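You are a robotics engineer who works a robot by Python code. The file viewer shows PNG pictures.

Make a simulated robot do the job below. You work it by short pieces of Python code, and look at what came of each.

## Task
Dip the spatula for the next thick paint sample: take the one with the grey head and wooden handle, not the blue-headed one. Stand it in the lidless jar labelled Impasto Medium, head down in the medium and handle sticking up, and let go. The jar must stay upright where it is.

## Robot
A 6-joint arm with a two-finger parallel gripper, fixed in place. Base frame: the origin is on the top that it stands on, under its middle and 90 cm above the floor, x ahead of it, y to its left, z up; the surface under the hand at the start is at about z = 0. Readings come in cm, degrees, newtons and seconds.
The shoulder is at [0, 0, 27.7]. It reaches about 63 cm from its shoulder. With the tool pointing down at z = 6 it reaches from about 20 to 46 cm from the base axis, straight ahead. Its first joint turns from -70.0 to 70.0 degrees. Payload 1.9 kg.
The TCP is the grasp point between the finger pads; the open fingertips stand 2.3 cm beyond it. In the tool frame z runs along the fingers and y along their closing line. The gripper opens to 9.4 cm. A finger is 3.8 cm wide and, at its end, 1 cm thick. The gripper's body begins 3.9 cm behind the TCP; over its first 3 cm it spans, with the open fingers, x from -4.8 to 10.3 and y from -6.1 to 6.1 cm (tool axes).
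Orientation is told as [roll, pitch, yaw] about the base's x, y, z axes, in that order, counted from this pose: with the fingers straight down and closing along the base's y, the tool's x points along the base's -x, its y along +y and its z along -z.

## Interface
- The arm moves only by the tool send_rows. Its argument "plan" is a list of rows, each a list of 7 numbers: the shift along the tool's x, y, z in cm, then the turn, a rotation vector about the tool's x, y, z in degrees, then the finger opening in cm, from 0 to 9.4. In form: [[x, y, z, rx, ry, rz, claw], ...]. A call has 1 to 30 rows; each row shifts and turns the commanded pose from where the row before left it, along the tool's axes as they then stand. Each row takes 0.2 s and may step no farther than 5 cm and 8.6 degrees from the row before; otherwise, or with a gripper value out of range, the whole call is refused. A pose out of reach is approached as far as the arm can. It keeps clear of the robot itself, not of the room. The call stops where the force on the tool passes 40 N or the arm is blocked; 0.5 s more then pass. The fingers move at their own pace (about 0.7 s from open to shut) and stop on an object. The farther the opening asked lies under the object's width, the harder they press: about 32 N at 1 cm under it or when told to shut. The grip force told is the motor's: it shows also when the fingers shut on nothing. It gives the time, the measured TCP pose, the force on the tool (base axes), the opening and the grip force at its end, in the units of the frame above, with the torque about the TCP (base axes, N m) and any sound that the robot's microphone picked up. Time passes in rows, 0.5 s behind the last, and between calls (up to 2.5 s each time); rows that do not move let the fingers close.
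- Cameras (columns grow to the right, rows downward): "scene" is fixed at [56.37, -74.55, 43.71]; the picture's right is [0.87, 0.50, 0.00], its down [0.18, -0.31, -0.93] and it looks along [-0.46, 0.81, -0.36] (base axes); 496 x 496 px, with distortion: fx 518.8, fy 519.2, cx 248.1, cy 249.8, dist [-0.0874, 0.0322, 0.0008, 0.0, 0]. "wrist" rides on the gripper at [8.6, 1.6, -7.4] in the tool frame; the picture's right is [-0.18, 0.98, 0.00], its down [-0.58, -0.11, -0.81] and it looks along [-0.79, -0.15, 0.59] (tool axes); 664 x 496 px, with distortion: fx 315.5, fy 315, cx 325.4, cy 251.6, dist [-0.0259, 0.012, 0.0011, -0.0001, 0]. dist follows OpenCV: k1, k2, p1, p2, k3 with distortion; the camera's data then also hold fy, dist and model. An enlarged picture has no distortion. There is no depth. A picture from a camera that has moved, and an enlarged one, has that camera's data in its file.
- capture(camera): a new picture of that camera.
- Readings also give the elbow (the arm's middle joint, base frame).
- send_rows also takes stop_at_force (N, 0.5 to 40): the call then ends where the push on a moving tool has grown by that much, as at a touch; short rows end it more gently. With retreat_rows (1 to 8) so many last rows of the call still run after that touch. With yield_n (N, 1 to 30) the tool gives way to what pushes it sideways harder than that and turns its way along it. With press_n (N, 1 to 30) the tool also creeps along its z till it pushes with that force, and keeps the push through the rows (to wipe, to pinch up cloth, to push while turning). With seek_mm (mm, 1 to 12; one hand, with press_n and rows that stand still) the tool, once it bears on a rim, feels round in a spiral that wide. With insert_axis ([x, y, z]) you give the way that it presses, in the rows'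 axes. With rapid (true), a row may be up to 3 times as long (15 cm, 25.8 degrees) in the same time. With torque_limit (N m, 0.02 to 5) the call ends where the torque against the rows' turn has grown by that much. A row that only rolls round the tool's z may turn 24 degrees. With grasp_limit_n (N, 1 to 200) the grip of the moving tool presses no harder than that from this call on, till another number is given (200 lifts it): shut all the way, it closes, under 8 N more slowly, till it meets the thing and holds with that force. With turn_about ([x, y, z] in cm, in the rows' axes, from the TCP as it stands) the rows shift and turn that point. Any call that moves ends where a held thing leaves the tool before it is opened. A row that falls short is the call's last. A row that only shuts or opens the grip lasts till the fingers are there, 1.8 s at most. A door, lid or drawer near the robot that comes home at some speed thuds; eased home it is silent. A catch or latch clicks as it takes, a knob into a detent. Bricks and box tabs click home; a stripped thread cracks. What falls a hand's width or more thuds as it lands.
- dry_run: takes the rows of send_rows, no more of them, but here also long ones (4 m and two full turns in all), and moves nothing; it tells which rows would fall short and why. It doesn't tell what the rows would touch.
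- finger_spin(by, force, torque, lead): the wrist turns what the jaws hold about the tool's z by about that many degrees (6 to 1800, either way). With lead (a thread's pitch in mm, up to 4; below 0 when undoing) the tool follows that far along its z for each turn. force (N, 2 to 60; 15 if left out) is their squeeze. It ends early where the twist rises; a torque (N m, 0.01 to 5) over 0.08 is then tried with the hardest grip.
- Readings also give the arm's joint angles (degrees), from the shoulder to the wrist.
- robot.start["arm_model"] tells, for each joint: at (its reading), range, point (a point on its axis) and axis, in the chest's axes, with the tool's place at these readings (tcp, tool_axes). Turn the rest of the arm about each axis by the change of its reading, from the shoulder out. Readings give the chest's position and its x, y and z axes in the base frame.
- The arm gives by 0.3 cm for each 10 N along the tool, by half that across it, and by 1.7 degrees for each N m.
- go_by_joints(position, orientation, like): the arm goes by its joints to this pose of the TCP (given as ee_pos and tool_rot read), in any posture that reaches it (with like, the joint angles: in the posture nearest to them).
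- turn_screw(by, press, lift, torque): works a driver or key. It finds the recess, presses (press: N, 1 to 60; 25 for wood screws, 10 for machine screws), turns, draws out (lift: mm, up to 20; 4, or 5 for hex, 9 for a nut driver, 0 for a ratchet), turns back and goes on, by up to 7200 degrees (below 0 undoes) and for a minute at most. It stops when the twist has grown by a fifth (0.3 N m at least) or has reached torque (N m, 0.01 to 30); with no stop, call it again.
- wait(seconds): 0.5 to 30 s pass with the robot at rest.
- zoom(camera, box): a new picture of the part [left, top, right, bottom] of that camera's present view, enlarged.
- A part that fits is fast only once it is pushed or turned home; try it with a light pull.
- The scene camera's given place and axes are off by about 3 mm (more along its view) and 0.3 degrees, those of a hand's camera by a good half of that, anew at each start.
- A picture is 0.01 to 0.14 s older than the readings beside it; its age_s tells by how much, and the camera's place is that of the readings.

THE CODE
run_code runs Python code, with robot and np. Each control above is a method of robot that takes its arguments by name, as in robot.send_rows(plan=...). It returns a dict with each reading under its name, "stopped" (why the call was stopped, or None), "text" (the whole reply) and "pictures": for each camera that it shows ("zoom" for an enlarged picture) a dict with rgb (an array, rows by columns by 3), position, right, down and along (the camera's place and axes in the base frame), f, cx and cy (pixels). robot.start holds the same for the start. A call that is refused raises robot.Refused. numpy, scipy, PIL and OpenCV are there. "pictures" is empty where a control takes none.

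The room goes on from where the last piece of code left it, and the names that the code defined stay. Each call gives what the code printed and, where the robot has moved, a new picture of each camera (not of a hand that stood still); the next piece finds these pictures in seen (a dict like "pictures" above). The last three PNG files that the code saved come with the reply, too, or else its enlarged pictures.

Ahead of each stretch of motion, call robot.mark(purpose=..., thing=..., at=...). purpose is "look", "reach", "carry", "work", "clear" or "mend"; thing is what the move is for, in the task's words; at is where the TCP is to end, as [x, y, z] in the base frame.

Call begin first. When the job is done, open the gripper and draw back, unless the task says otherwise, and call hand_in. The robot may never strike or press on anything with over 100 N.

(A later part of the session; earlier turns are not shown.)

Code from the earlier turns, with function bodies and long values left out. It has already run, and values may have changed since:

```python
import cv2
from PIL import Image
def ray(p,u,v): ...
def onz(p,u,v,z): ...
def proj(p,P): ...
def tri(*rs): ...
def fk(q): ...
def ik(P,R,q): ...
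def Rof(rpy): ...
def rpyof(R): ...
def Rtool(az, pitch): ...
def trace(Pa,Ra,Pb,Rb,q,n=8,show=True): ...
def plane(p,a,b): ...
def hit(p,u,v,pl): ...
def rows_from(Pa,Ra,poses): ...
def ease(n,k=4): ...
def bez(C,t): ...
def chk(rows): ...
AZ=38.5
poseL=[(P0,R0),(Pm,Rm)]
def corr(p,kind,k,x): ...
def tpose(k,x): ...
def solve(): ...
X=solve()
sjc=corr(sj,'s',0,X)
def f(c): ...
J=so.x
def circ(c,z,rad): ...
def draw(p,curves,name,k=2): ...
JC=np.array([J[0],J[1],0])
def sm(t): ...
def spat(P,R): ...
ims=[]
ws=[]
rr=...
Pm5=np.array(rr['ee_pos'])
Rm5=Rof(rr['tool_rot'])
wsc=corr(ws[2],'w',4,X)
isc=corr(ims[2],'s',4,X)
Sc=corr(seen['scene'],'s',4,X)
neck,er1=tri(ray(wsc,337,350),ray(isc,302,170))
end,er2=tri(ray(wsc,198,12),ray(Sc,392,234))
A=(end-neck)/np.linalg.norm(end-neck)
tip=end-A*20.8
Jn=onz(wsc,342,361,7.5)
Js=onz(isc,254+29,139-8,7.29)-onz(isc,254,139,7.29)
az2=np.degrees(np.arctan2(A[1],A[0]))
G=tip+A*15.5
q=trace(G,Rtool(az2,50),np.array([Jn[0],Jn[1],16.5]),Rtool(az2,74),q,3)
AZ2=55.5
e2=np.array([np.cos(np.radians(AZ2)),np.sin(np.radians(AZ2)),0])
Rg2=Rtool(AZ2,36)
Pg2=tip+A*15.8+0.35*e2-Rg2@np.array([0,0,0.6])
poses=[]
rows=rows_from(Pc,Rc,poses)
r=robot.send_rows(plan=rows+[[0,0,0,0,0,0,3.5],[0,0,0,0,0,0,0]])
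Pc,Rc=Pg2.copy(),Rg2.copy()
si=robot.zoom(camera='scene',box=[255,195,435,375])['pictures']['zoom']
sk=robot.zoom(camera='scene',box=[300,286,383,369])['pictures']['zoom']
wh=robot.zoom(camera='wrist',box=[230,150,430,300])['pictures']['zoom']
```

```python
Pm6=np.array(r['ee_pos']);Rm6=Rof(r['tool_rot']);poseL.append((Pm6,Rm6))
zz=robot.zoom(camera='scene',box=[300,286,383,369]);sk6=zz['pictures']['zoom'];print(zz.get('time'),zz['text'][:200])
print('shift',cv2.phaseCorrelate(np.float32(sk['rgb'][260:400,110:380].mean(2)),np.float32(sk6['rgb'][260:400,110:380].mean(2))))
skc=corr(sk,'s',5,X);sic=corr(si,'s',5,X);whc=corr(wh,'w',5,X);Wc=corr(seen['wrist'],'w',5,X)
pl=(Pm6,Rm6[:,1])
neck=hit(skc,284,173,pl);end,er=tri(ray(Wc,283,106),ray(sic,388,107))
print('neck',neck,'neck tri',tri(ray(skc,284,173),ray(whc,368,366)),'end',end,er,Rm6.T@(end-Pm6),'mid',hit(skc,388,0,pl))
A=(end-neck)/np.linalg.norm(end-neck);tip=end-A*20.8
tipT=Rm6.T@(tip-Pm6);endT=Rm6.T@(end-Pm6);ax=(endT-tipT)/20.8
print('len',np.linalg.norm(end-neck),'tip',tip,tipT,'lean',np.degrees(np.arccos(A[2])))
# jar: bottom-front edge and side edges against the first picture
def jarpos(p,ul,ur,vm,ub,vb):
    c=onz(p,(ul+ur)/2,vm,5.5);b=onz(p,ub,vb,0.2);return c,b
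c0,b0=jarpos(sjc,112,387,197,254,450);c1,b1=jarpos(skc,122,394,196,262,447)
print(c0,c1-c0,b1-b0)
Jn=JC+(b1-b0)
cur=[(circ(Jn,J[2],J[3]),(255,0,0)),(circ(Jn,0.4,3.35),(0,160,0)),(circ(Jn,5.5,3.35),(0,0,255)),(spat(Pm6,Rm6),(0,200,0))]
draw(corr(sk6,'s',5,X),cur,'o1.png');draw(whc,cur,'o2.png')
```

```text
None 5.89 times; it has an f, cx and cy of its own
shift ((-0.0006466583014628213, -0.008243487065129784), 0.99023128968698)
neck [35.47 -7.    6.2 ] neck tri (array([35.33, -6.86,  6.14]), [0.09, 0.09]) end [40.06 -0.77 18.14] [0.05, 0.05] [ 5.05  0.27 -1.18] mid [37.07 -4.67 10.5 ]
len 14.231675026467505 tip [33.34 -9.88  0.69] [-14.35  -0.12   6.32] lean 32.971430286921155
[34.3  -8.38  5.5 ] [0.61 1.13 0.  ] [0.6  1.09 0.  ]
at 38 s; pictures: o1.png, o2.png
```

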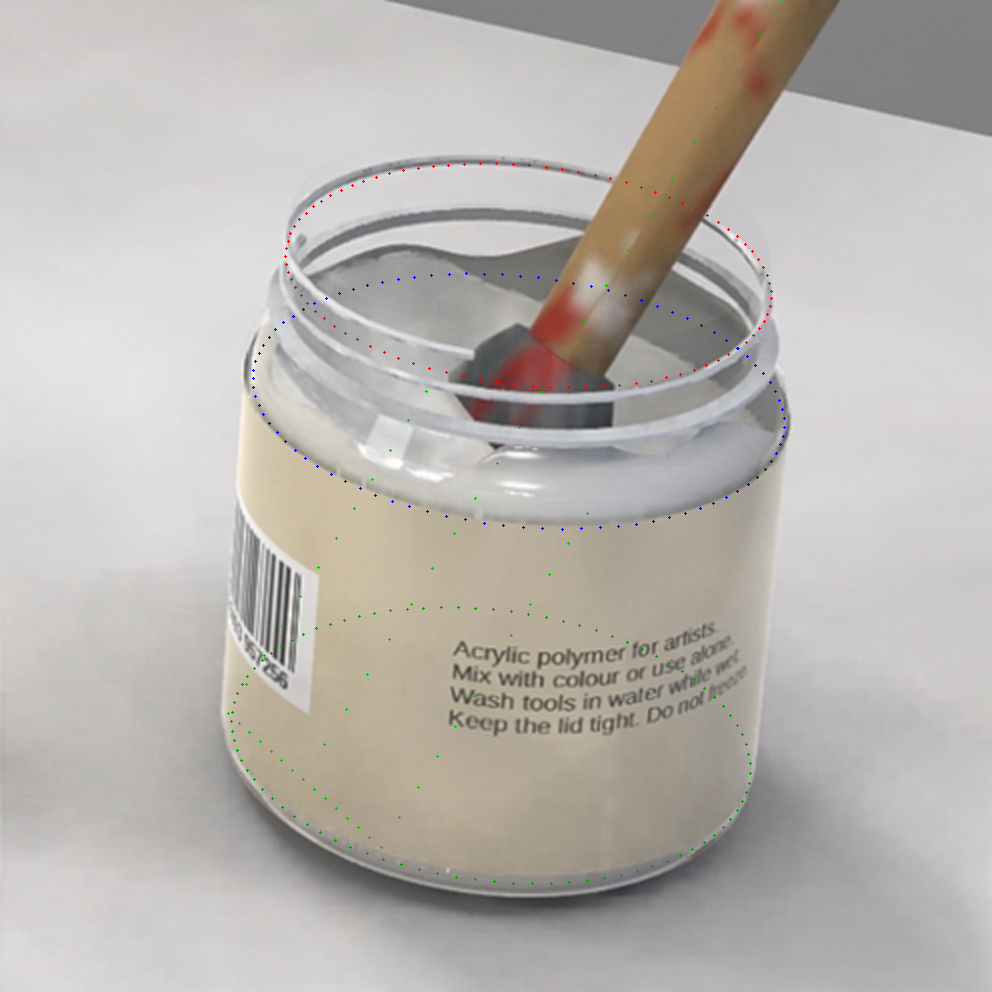

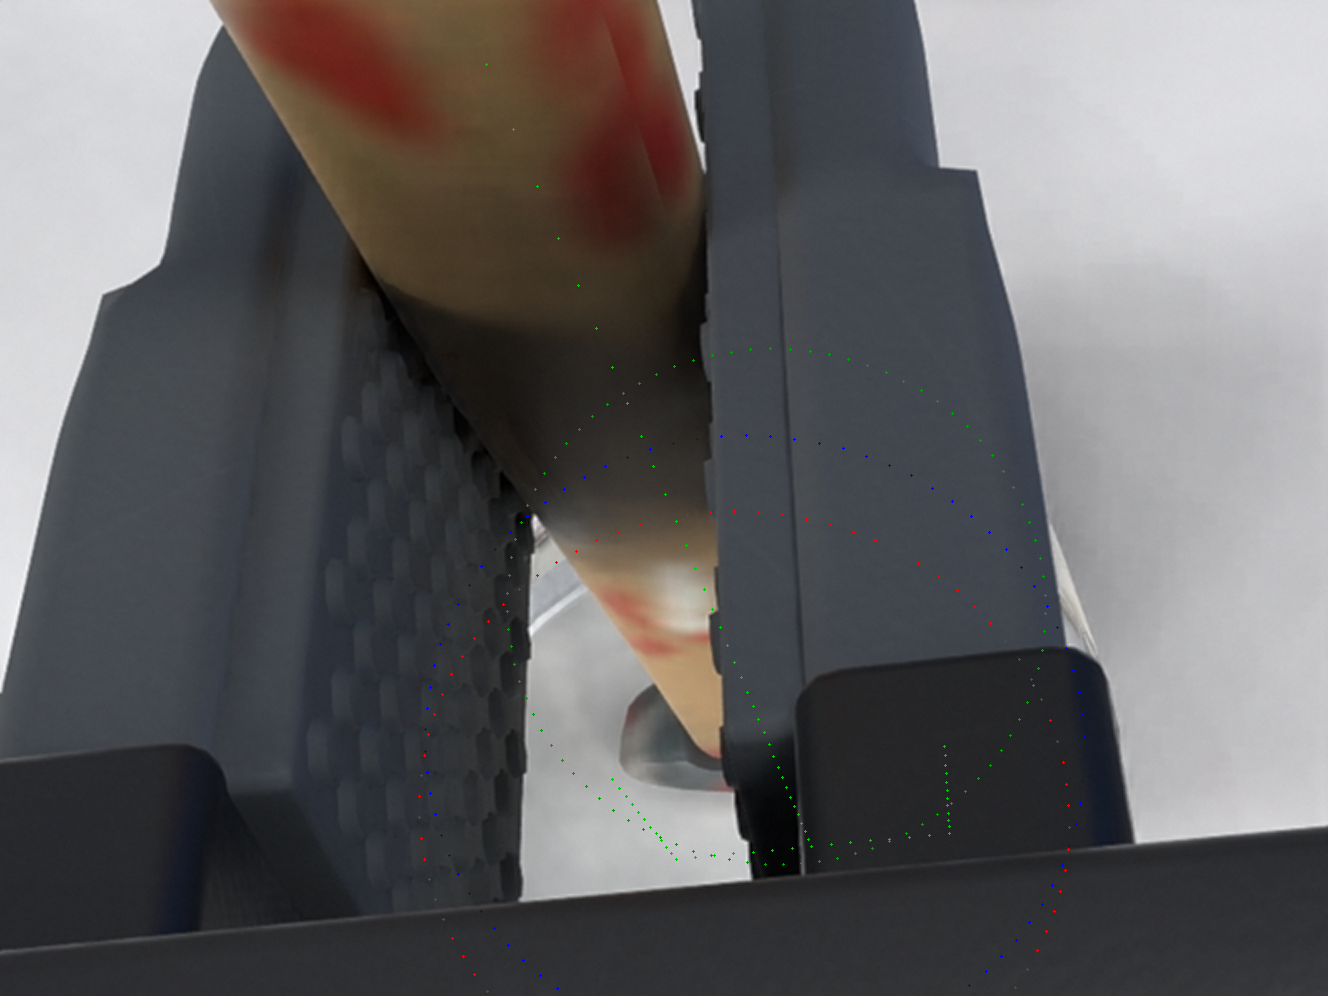

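```python
mid=hit(skc,388,0,pl);A=(mid-neck)/np.linalg.norm(mid-neck)
tip=neck-A*6.7;tipT=Rm6.T@(tip-Pm6);ax=Rm6.T@A;endT=tipT+ax*20.8;print(tip,tipT,endT)
t0=Pc+Rc@tipT;back=np.array([-0.64,-1.02,0])
poses=[]
for t in ease(7,2):
    R=Rtool(AZ2,36+3*t);poses.append((t0+back*t+np.array([0,0,0.25*min(1,2*t)])-R@tipT,R,0))
rows=rows_from(Pc,Rc,poses);chk(rows)
robot.mark(purpose='mend',thing='Impasto Medium jar, back to its place',at=poses[-1][0].tolist())
r=robot.send_rows(plan=rows,stop_at_force=6);print(r['text'])
Pc,Rc=poses[-1][0].copy(),poses[-1][1].copy()
si=robot.zoom(camera='scene',box=[255,195,435,375])['pictures']['zoom']
sk=robot.zoom(camera='scene',box=[295,288,378,371])['pictures']['zoom']
wh=robot.zoom(camera='wrist',box=[230,150,430,300])['pictures']['zoom']
```

```text
[ 33.38 -10.04   0.6 ] [-14.49  -0.     6.32] [ 4.96  0.   -1.05]
7 rows; max step 0.43 0.6
time: 39.5
ee_pos: [36.85, -5.03, 15.01]
tool_rot: [0.1, 38.7, -124.6]
force: [0.9, -0.1, 0.0]
wrist_torque: [-0.04, 0.01, -0.01]
width: 1.75
finger_force: 0.1
joint angles: [23.7, 47.0, 0.0, 99.3, 47.7, 51.7, 37.6]
elbow: [18.82, -8.05, 43.56]
joints allow a turn about the tool's z of: [130.0, -210.0]
chest position: [0.03, -0.11, 27.65]
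chest axes: [[1.0, 0.0, 0.0], [0.0, 1.0, 0.0], [0.0, 0.0, 1.0]]
at 40 s; pictures: scene, wrist, 066_zoom.png, 067_zoom.png, 068_zoom.png
```

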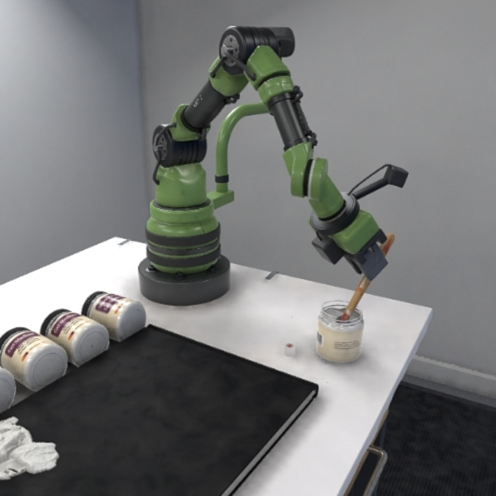

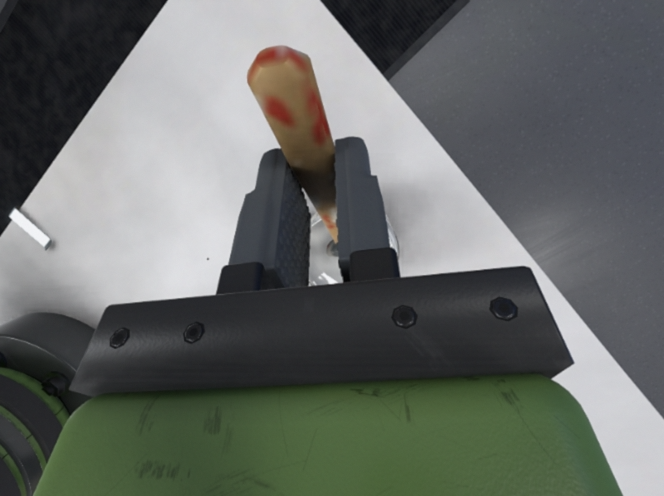

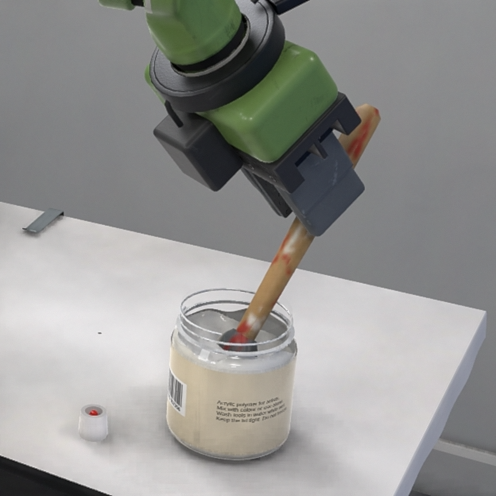

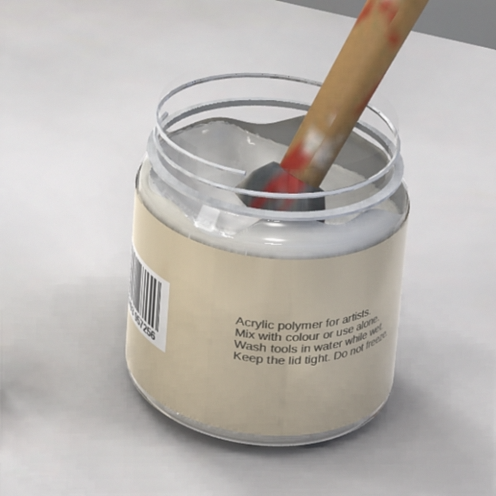

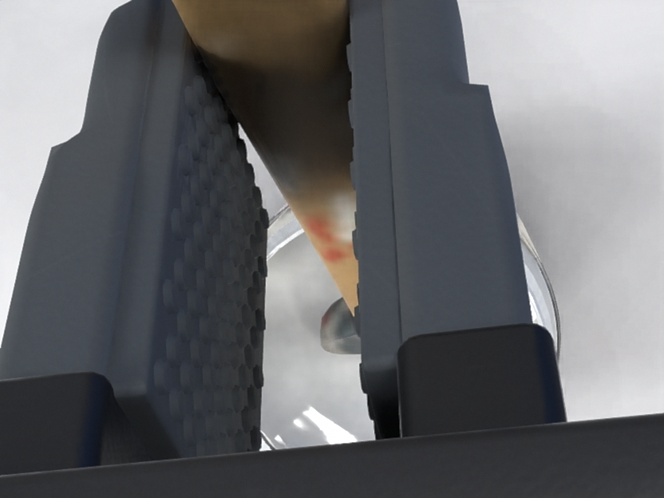

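```python
print(np.array(rows))
Pm7=np.array(r['ee_pos']);Rm7=Rof(r['tool_rot']);pl=(Pm7,Rm7[:,1])
skc=corr(sk,'s',5,X)
neck=hit(skc,300,173,pl);mid=hit(skc,399,0,pl);A=(mid-neck)/np.linalg.norm(mid-neck);tip=neck-6.7*A
G=tip+A*15.8;print('grip point in tool',Rm7.T@(G-Pm7),'lean',np.degrees(np.arccos(A[2])),tip)
Pn=G-Rc@np.array([0,0,0.5])+0.1*e2
poses=[(Pc,Rc,3.0)]+[(Pc+(Pn-Pc)*t,Rc,3.0) for t in ease(3,1)]+[(Pn,Rc,3.0),(Pn,Rc,0)]
rows=rows_from(Pc,Rc,poses);chk(rows)
assert np.linalg.norm(Pn-Pc)<2.5
robot.mark(purpose='mend',thing='grey-headed spatula, slipped in the fingers',at=Pn.tolist())
r=robot.send_rows(plan=rows);print(r['text']);Pc=Pn.copy()
si=robot.zoom(camera='scene',box=[255,195,435,375])['pictures']['zoom']
sk=robot.zoom(camera='scene',box=[295,288,378,371])['pictures']['zoom']
wh=robot.zoom(camera='wrist',box=[230,150,430,300])['pictures']['zoom']
```

```text
[[-0.07  0.   -0.12 -0.    0.2   0.    0.  ]
 [-0.13  0.01 -0.25 -0.    0.4   0.    0.  ]
 [-0.2   0.01 -0.38  0.    0.6   0.    0.  ]
 [-0.23  0.01 -0.34  0.    0.6  -0.    0.  ]
 [-0.26  0.01 -0.3  -0.    0.6   0.    0.  ]
 [-0.17  0.01 -0.2  -0.    0.4  -0.    0.  ]
 [-0.08  0.   -0.1  -0.    0.2  -0.    0.  ]]
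grip point in tool [0.7  0.   2.21] lean 31.59882542072736 [ 33.25 -10.26   0.27]
6 rows; max step 0.95 0.0
time: 42.2
ee_pos: [37.72, -3.65, 14.0]
tool_rot: [0.3, 39.0, -124.4]
force: [-0.4, 0.4, -0.4]
mean force: [0.05, 0.09, -0.14]
wrist_torque: [-0.03, 0.01, 0.0]
width: 1.57
finger_force: 32.1
joint angles: [21.0, 48.9, 0.0, 98.0, 50.9, 50.0, 37.7]
elbow: [19.6, -7.63, 42.86]
joints allow a turn about the tool's z of: [130.0, -210.0]
chest position: [0.03, -0.11, 27.65]
chest axes: [[1.0, 0.0, 0.0], [0.0, 1.0, 0.0], [0.0, 0.0, 1.0]]
at 42 s; pictures: scene, wrist, 071_zoom.png, 072_zoom.png, 073_zoom.png
```

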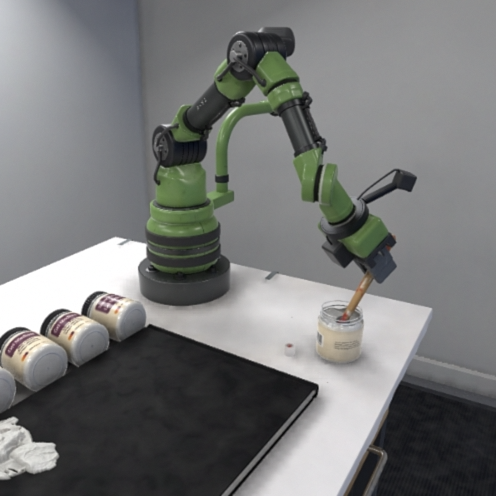

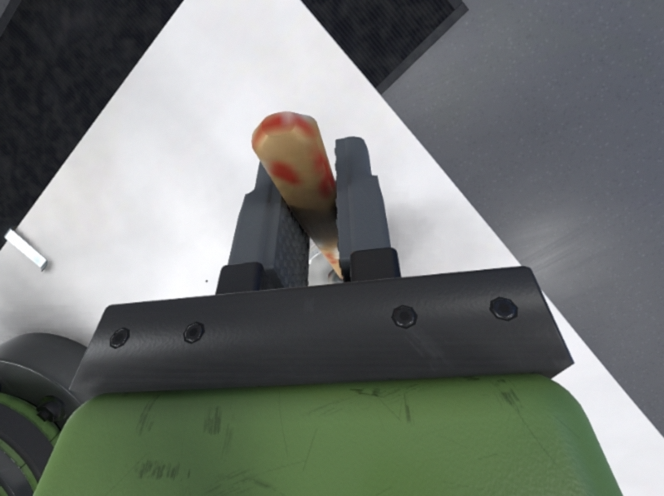

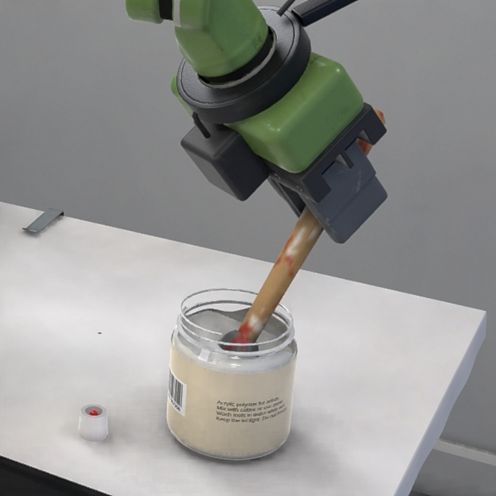

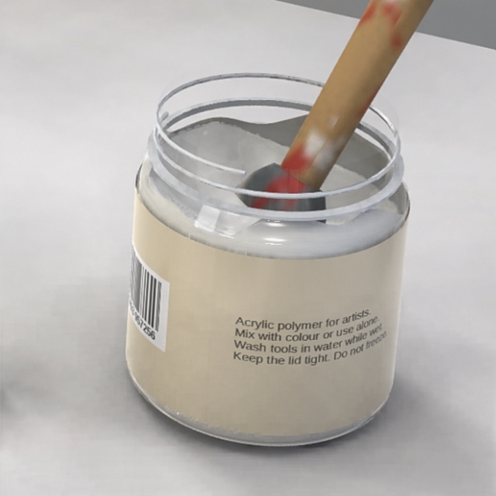

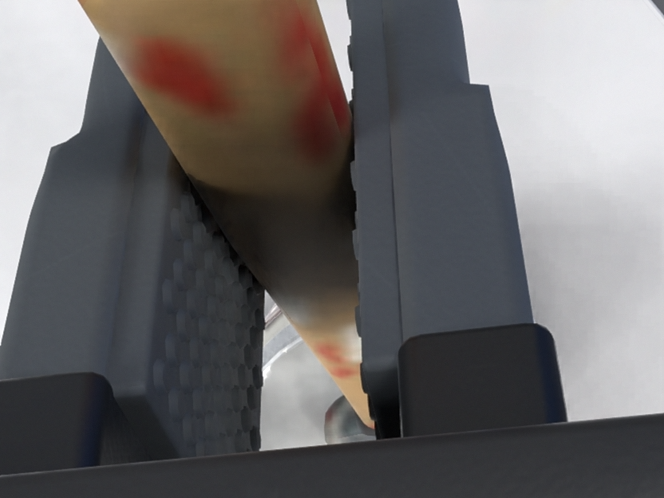

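```python
Pm8=np.array(r['ee_pos']);Rm8=Rof(r['tool_rot']);pl=(Pm8,Rm8[:,1]);poseL[5]=(Pm8,Rm8)
skc=corr(sk,'s',5,X);sic=corr(si,'s',5,X);whc=corr(wh,'w',5,X);Wc=corr(seen['wrist'],'w',5,X)
neck=hit(skc,301,174,pl);mid=hit(skc,403,0,pl);A=(mid-neck)/np.linalg.norm(mid-neck);tip=neck-6.7*A
print('tip',tip,'lean',np.degrees(np.arccos(A[2])),'end px',proj(Wc,tip+20.8*A),proj(sic,tip+20.8*A),'neck px',proj(whc,neck))
tipT=Rm8.T@(tip-Pm8);ax=Rm8.T@A;endT=tipT+20.8*ax;print(tipT,endT)
c1,b1=jarpos(skc,135.5,409.5,192.5,277,446);print(c1-c0,b1-b0);Jn=JC+(b1-b0+c1-c0)/2
cur=[(circ(Jn,J[2],J[3]),(255,0,0)),(circ(Jn,0.4,3.35),(0,160,0)),(circ(Jn,5.5,3.35),(0,0,255)),(spat(Pm8,Rm8),(0,200,0))]
draw(sic,cur,'o1.png');draw(Wc,cur,'o2.png');draw(whc,cur,'o3.png')
print('tip off',(tip-Jn)@e2,(tip-Jn)@Rm8[:,1],'cmd-meas',Pc-Pm8)
```

```text
tip [ 33.22 -10.28   0.26] lean 32.595248221051705 end px [[275.2  122.21]] [[377.08 112.86]] neck px [[382.8  398.67]]
[-14.87   0.     5.63] [ 4.86 -0.   -0.93]
[0.42 0.52 0.  ] [0.44 0.46 0.  ]
tip off -2.8112325045015245 0.04458598876999717 cmd-meas [0.11 0.03 0.11]
at 42 s; pictures: o1.png, o2.png, o3.png
```

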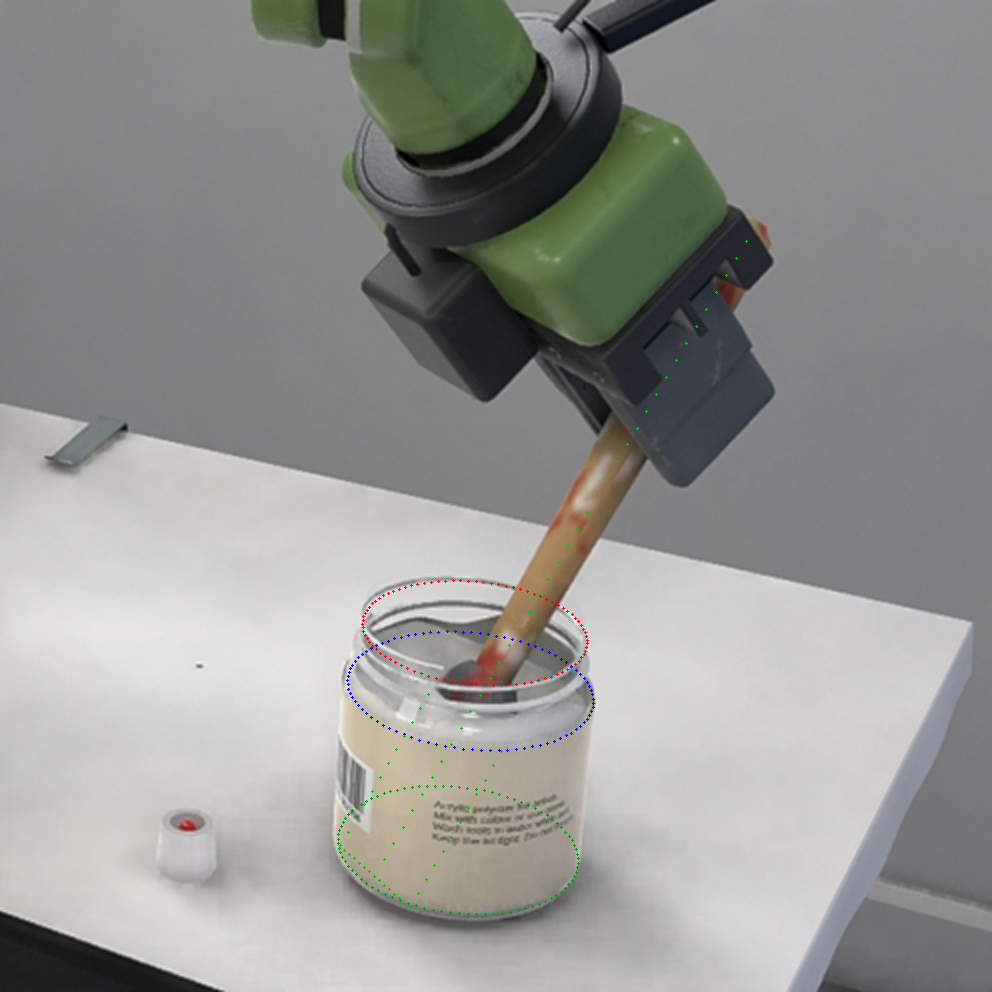

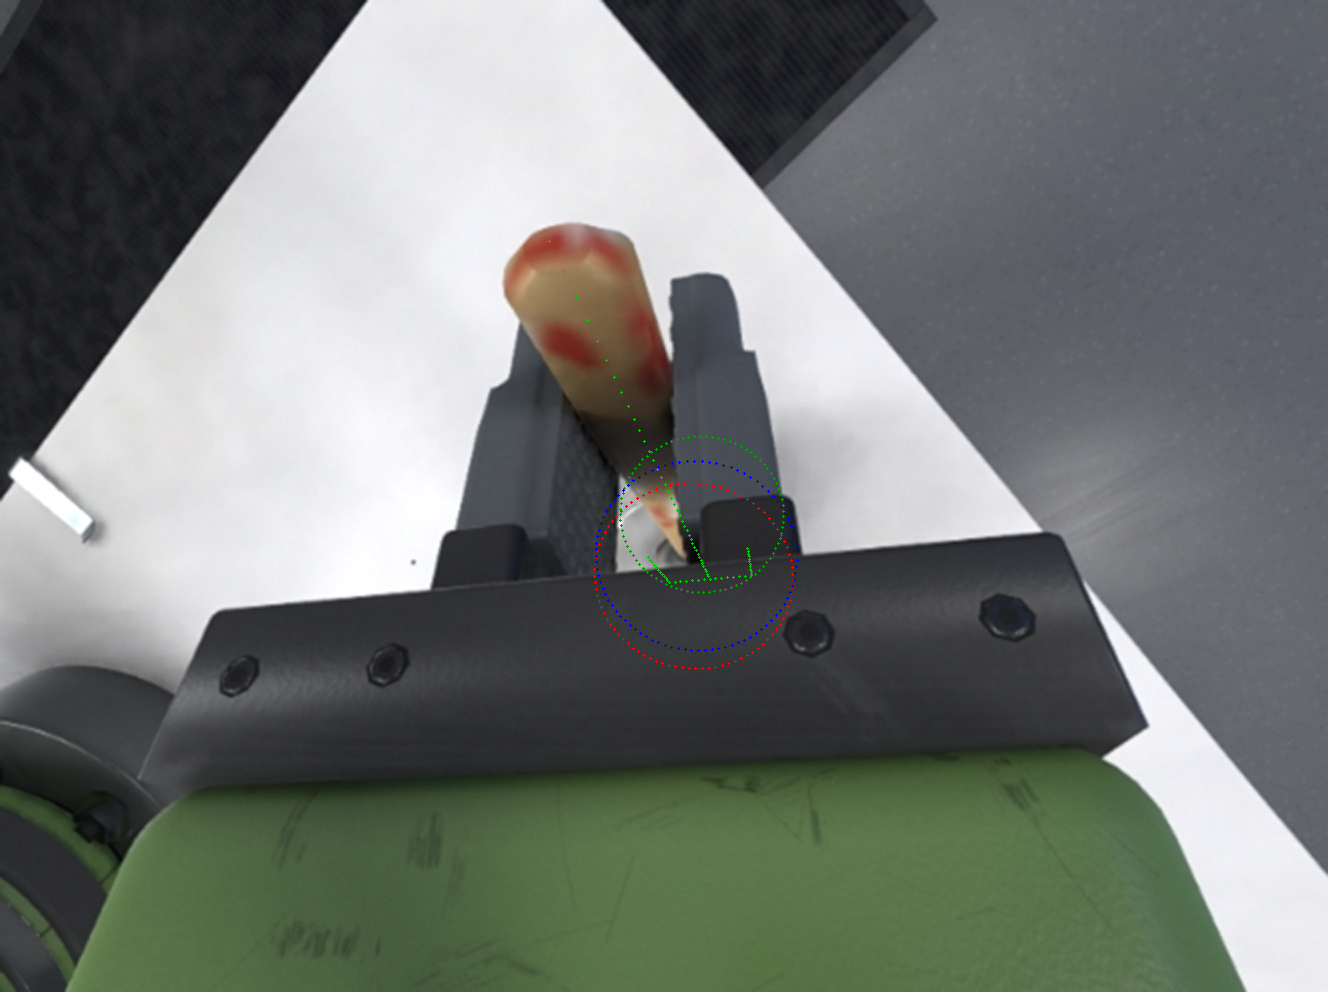

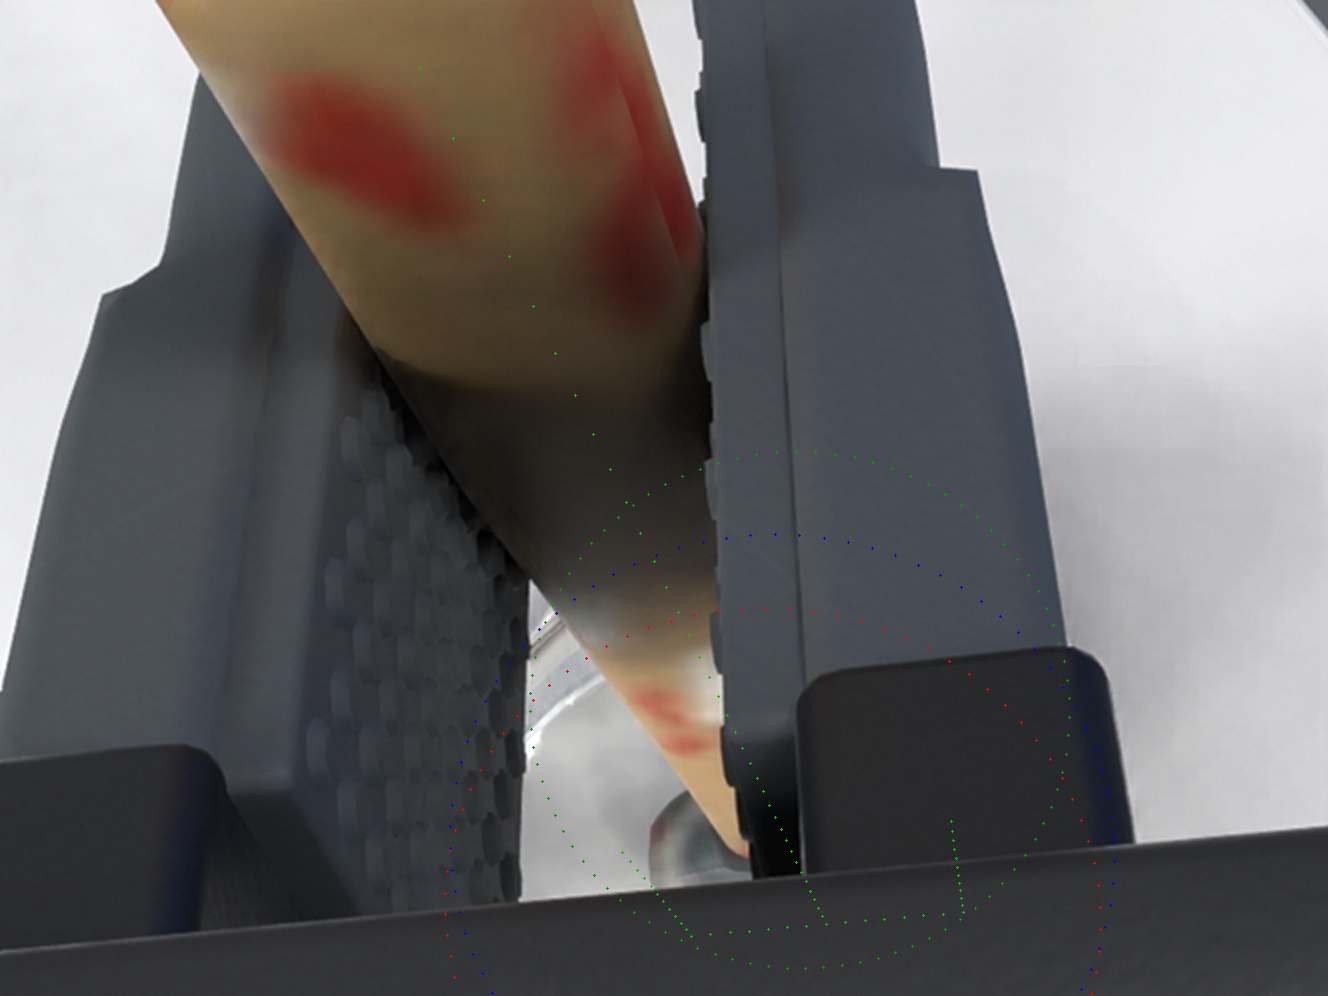

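```python
t0=Pc+Rc@tipT;t1=Jn-1.25*e2+np.array([0,0,0.36])
poses=[];q=np.array(r['joint angles'])
for t in ease(18,3):
    R=Rtool(AZ2,39+35*t);tp=bez([t0,t0+1.0*e2+[0,0,0.9],t1+[0,0,0.8],t1],t)
    poses.append((tp-R@tipT,R,0));q,er=ik(poses[-1][0],R,q)
    assert er<.01
print(q,poses[-1][0])
rows=rows_from(Pc,Rc,poses);chk(rows)
robot.mark(purpose='mend',thing='grey-headed spatula, stood straight in the Impasto Medium jar',at=poses[-1][0].tolist())
r=robot.send_rows(plan=rows);print(r['text'])
Pc,Rc=poses[-1][0].copy(),poses[-1][1].copy()
Pm9=np.array(r['ee_pos']);Rm9=Rof(r['tool_rot']);print('tip',Pm9+Rm9@tipT-Jn,'axis',Rm9@ax)
si=robot.zoom(camera='scene',box=[245,195,425,375])['pictures']['zoom']
sk=robot.zoom(camera='scene',box=[295,288,378,371])['pictures']['zoom']
wh=robot.zoom(camera='wrist',box=[230,150,430,300])['pictures']['zoom']
```

```text
[43.75 59.67  0.   97.68 47.01 94.24 -5.5 ] [ 33.32 -10.05  16.21]
18 rows; max step 0.63 2.33
time: 46.2
ee_pos: [33.32, -9.95, 16.37]
tool_rot: [-0.3, 73.6, -125.0]
force: [-0.5, 0.4, 0.0]
wrist_torque: [-0.01, -0.01, -0.02]
width: 1.6
finger_force: 32.4
joint angles: [43.7, 59.5, 0.0, 97.6, 47.2, 93.8, -4.9]
elbow: [16.82, -16.09, 38.58]
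joints allow a turn about the tool's z of: [170.0, -160.0]
chest position: [0.03, -0.11, 27.65]
chest axes: [[1.0, 0.0, 0.0], [0.0, 1.0, 0.0], [0.0, 0.0, 1.0]]
tip [-0.79 -1.01  0.51] axis [-0.02 -0.03  1.  ]
at 47 s; pictures: scene, wrist, 076_zoom.png, 077_zoom.png, 078_zoom.png
```

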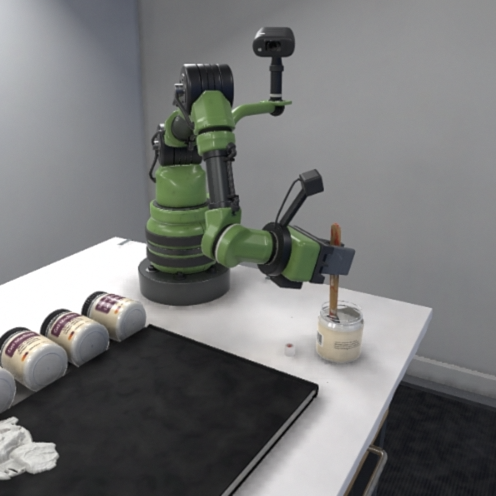

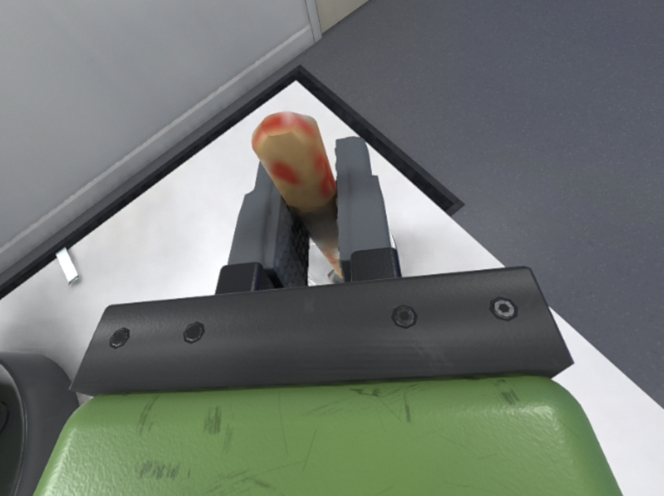

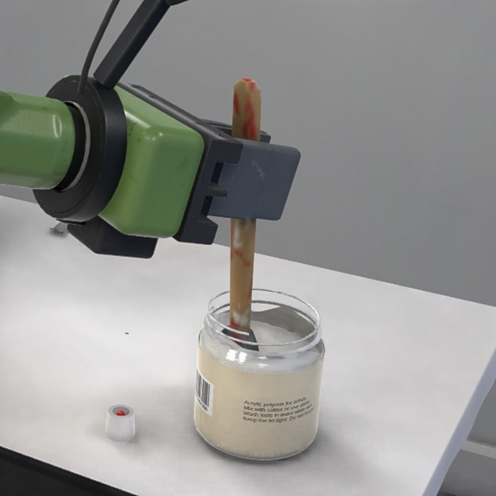

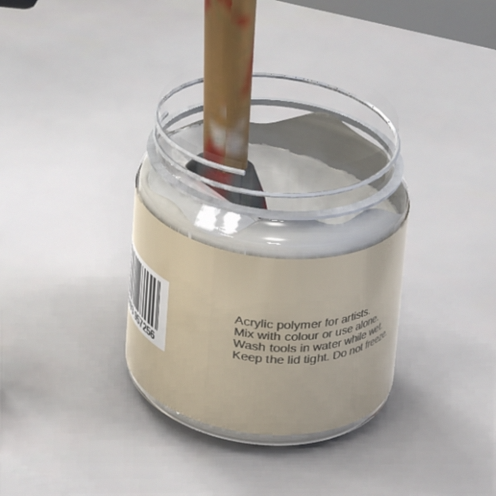

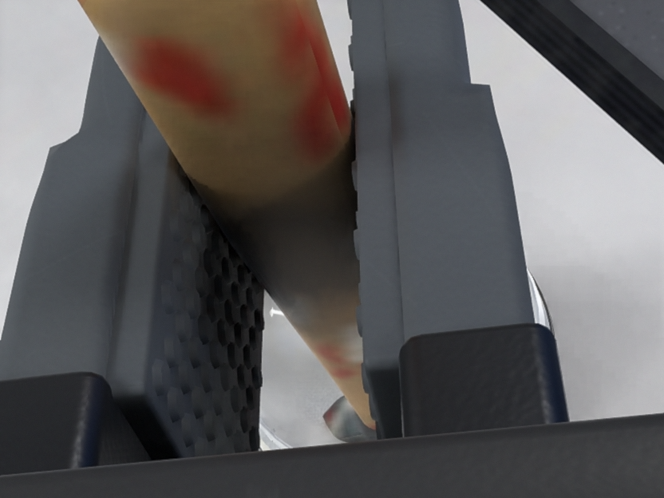

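```python
skA=sk
Pn=Pc+np.array([0,0,-0.27])-0.1*e2
rows=rows_from(Pc,Rc,[(Pc+(Pn-Pc)*t,Rc,0) for t in (.35,.65,.85,1)])
robot.mark(purpose='mend',thing='grey-headed spatula, set on the floor of the jar',at=Pn.tolist())
r=robot.send_rows(plan=rows,stop_at_force=2.5);print(r['text']);Pc=Pn.copy()
Pout=Pc-6*e2+np.array([0,0,12.])
robot.mark(purpose='clear',thing='grey-headed spatula',at=Pout.tolist())
r=robot.send_rows(plan=[[0,0,0,0,0,0,2.2],[0,0,0,0,0,0,7.0]]);print(r['text'])
si=robot.zoom(camera='scene',box=[245,195,425,375])['pictures']['zoom']
sk=robot.zoom(camera='scene',box=[295,288,378,371])['pictures']['zoom']
```

```text
time: 47.8
ee_pos: [33.43, -10.19, 16.24]
tool_rot: [-0.6, 74.0, -125.2]
force: [-0.8, -0.3, 1.2]
wrist_torque: [0.03, 0.0, 0.02]
width: 1.57
finger_force: 32.3
joint angles: [43.9, 59.8, 0.0, 97.2, 46.8, 94.3, -5.0]
elbow: [16.98, -16.36, 38.53]
joints allow a turn about the tool's z of: [170.0, -160.0]
chest position: [0.03, -0.11, 27.65]
chest axes: [[1.0, 0.0, 0.0], [0.0, 1.0, 0.0], [0.0, 0.0, 1.0]]
stopped in row 4: the force on the tool changed by as much as was asked; the commanded pose now lies on the row's line, as far along as the tool got
time: 48.7
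ee_pos: [33.43, -10.19, 16.23]
tool_rot: [-0.6, 73.9, -125.2]
force: [0.0, -0.1, 0.5]
mean force: [0.14, 0.1, -0.18]
wrist_torque: [-0.01, -0.04, -0.02]
width: 6.98
finger_force: 0.0
joint angles: [43.9, 59.8, 0.0, 97.2, 46.8, 94.3, -5.0]
elbow: [16.98, -16.36, 38.53]
joints allow a turn about the tool's z of: [170.0, -160.0]
chest position: [0.03, -0.11, 27.65]
chest axes: [[1.0, 0.0, 0.0], [0.0, 1.0, 0.0], [0.0, 0.0, 1.0]]
at 49 s; pictures: scene, wrist, 082_zoom.png, 083_zoom.png
```

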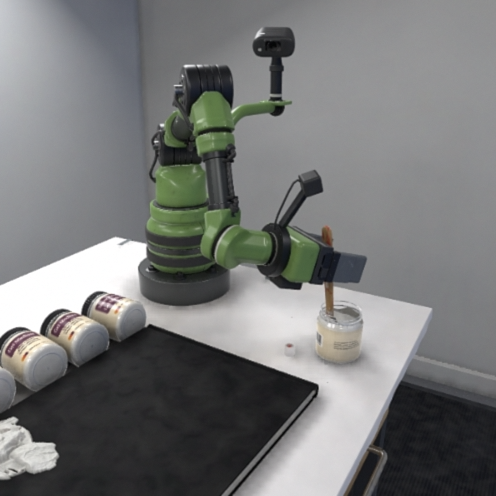

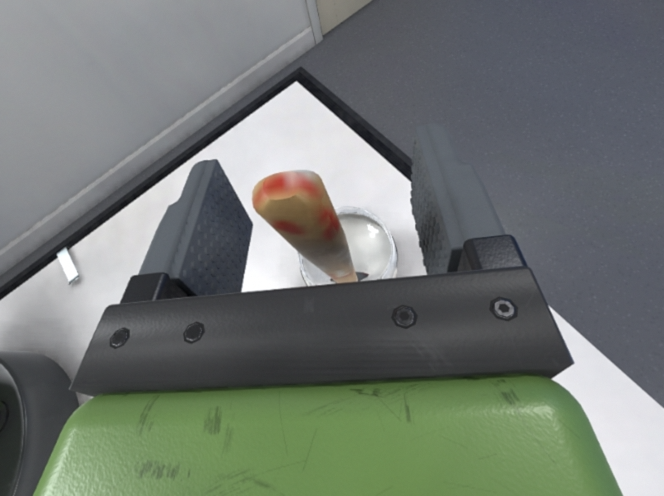

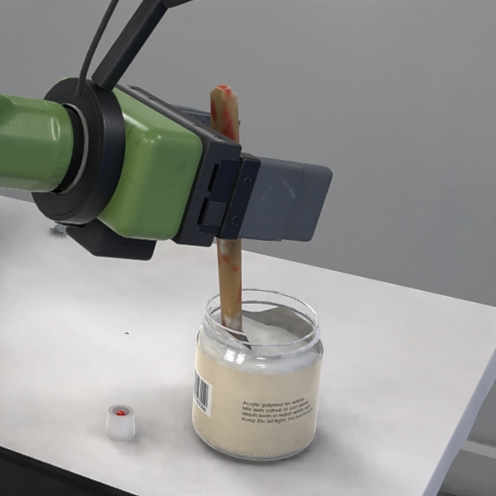

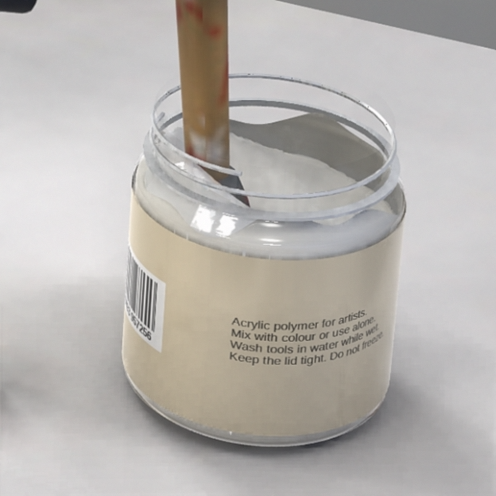

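```python
skB=sk
Pout=Pc-7*e2+np.array([0,0,12.])
poses=[(bez([Pc,Pc-Rc[:,2]*6,Pout],t),Rtool(AZ2,74-12*t*t),7+2.4*min(1,t*2)) for t in ease(11,3)]
q=np.array(r['joint angles'])
for P,R,_ in poses:
    q,er=ik(P,R,q);assert er<.01
rows=rows_from(Pc,Rc,poses);chk(rows);print(q)
robot.mark(purpose='clear',thing='grey-headed spatula',at=Pout.tolist())
r=robot.send_rows(plan=rows);print(r['text']);Pc,Rc=poses[-1][0].copy(),poses[-1][1].copy()
ims=[];ws=[]
for i in range(2):
    ims.append(robot.zoom(camera='scene',box=[295,288,378,371])['pictures']['zoom'])
    ws.append(robot.zoom(camera='wrist',box=[200,80,500,305])['pictures']['zoom'])
    if i<1: rr=robot.wait(seconds=3.0);print(rr['time'])
def shift(a,b): return np.round(cv2.phaseCorrelate(np.float32(a['rgb'][300:380,200:400].mean(2)),np.float32(b['rgb'][300:380,200:400].mean(2)))[0],2)
print(shift(skB,ims[0]),shift(ims[0],ims[1]))
Image.fromarray(np.hstack([p['rgb'] for p in [skB]+ims])).save('o1.png')
Image.fromarray(np.hstack([p['rgb'] for p in ws])).save('o2.png')
```

```text
11 rows; max step 2.13 2.25
[ 53.18  37.53   0.    91.35  24.61 103.54  15.27]
time: 52.1
ee_pos: [29.47, -15.75, 28.18]
tool_rot: [0.1, 62.1, -124.5]
force: [-0.3, -0.2, -0.1]
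wrist_torque: [-0.04, 0.02, 0.01]
width: 9.39
finger_force: 0.1
joint angles: [53.0, 37.3, 0.0, 91.3, 24.9, 103.5, 15.6]
elbow: [10.4, -14.11, 46.6]
joints allow a turn about the tool's z of: [150.0, -180.0]
chest position: [0.03, -0.11, 27.65]
chest axes: [[1.0, 0.0, 0.0], [0.0, 1.0, 0.0], [0.0, 0.0, 1.0]]
55.1
[-0.02 -0.  ] [0. 0.]
at 55 s; pictures: scene, wrist, o1.png, o2.png
```

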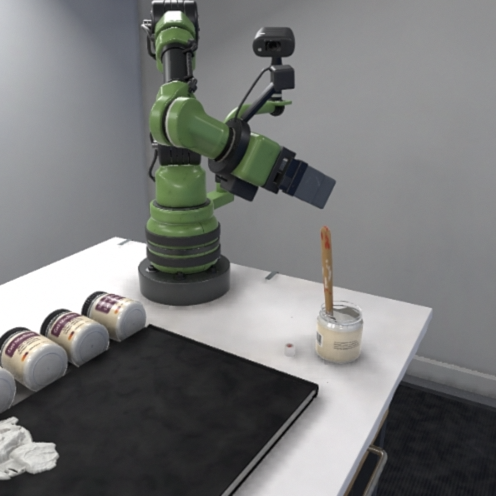

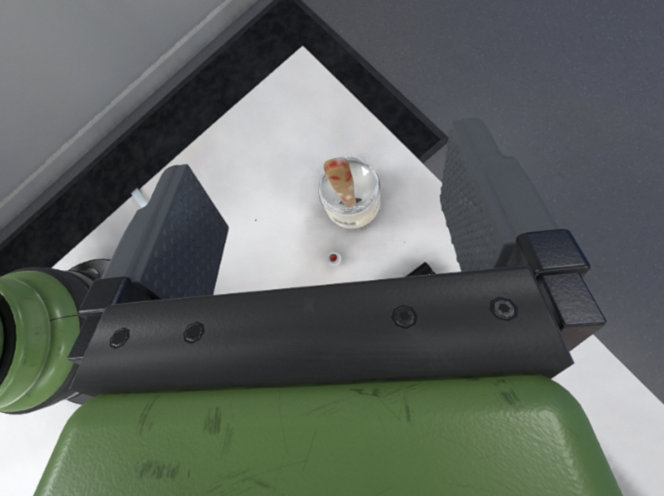

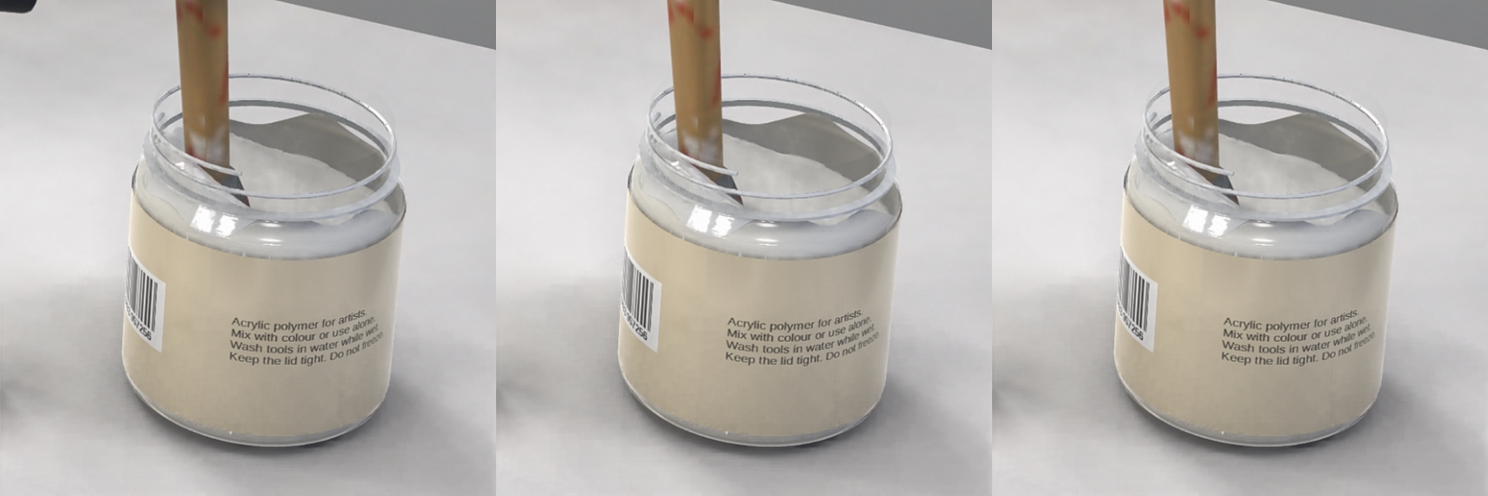

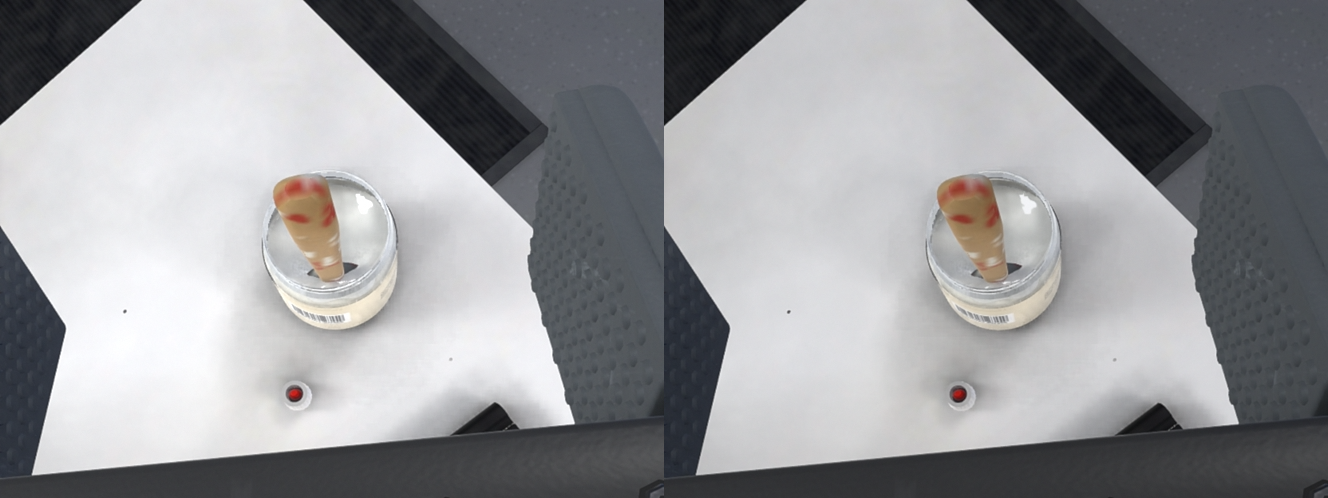

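Request:
hand_in()

```text
Handed in.
```

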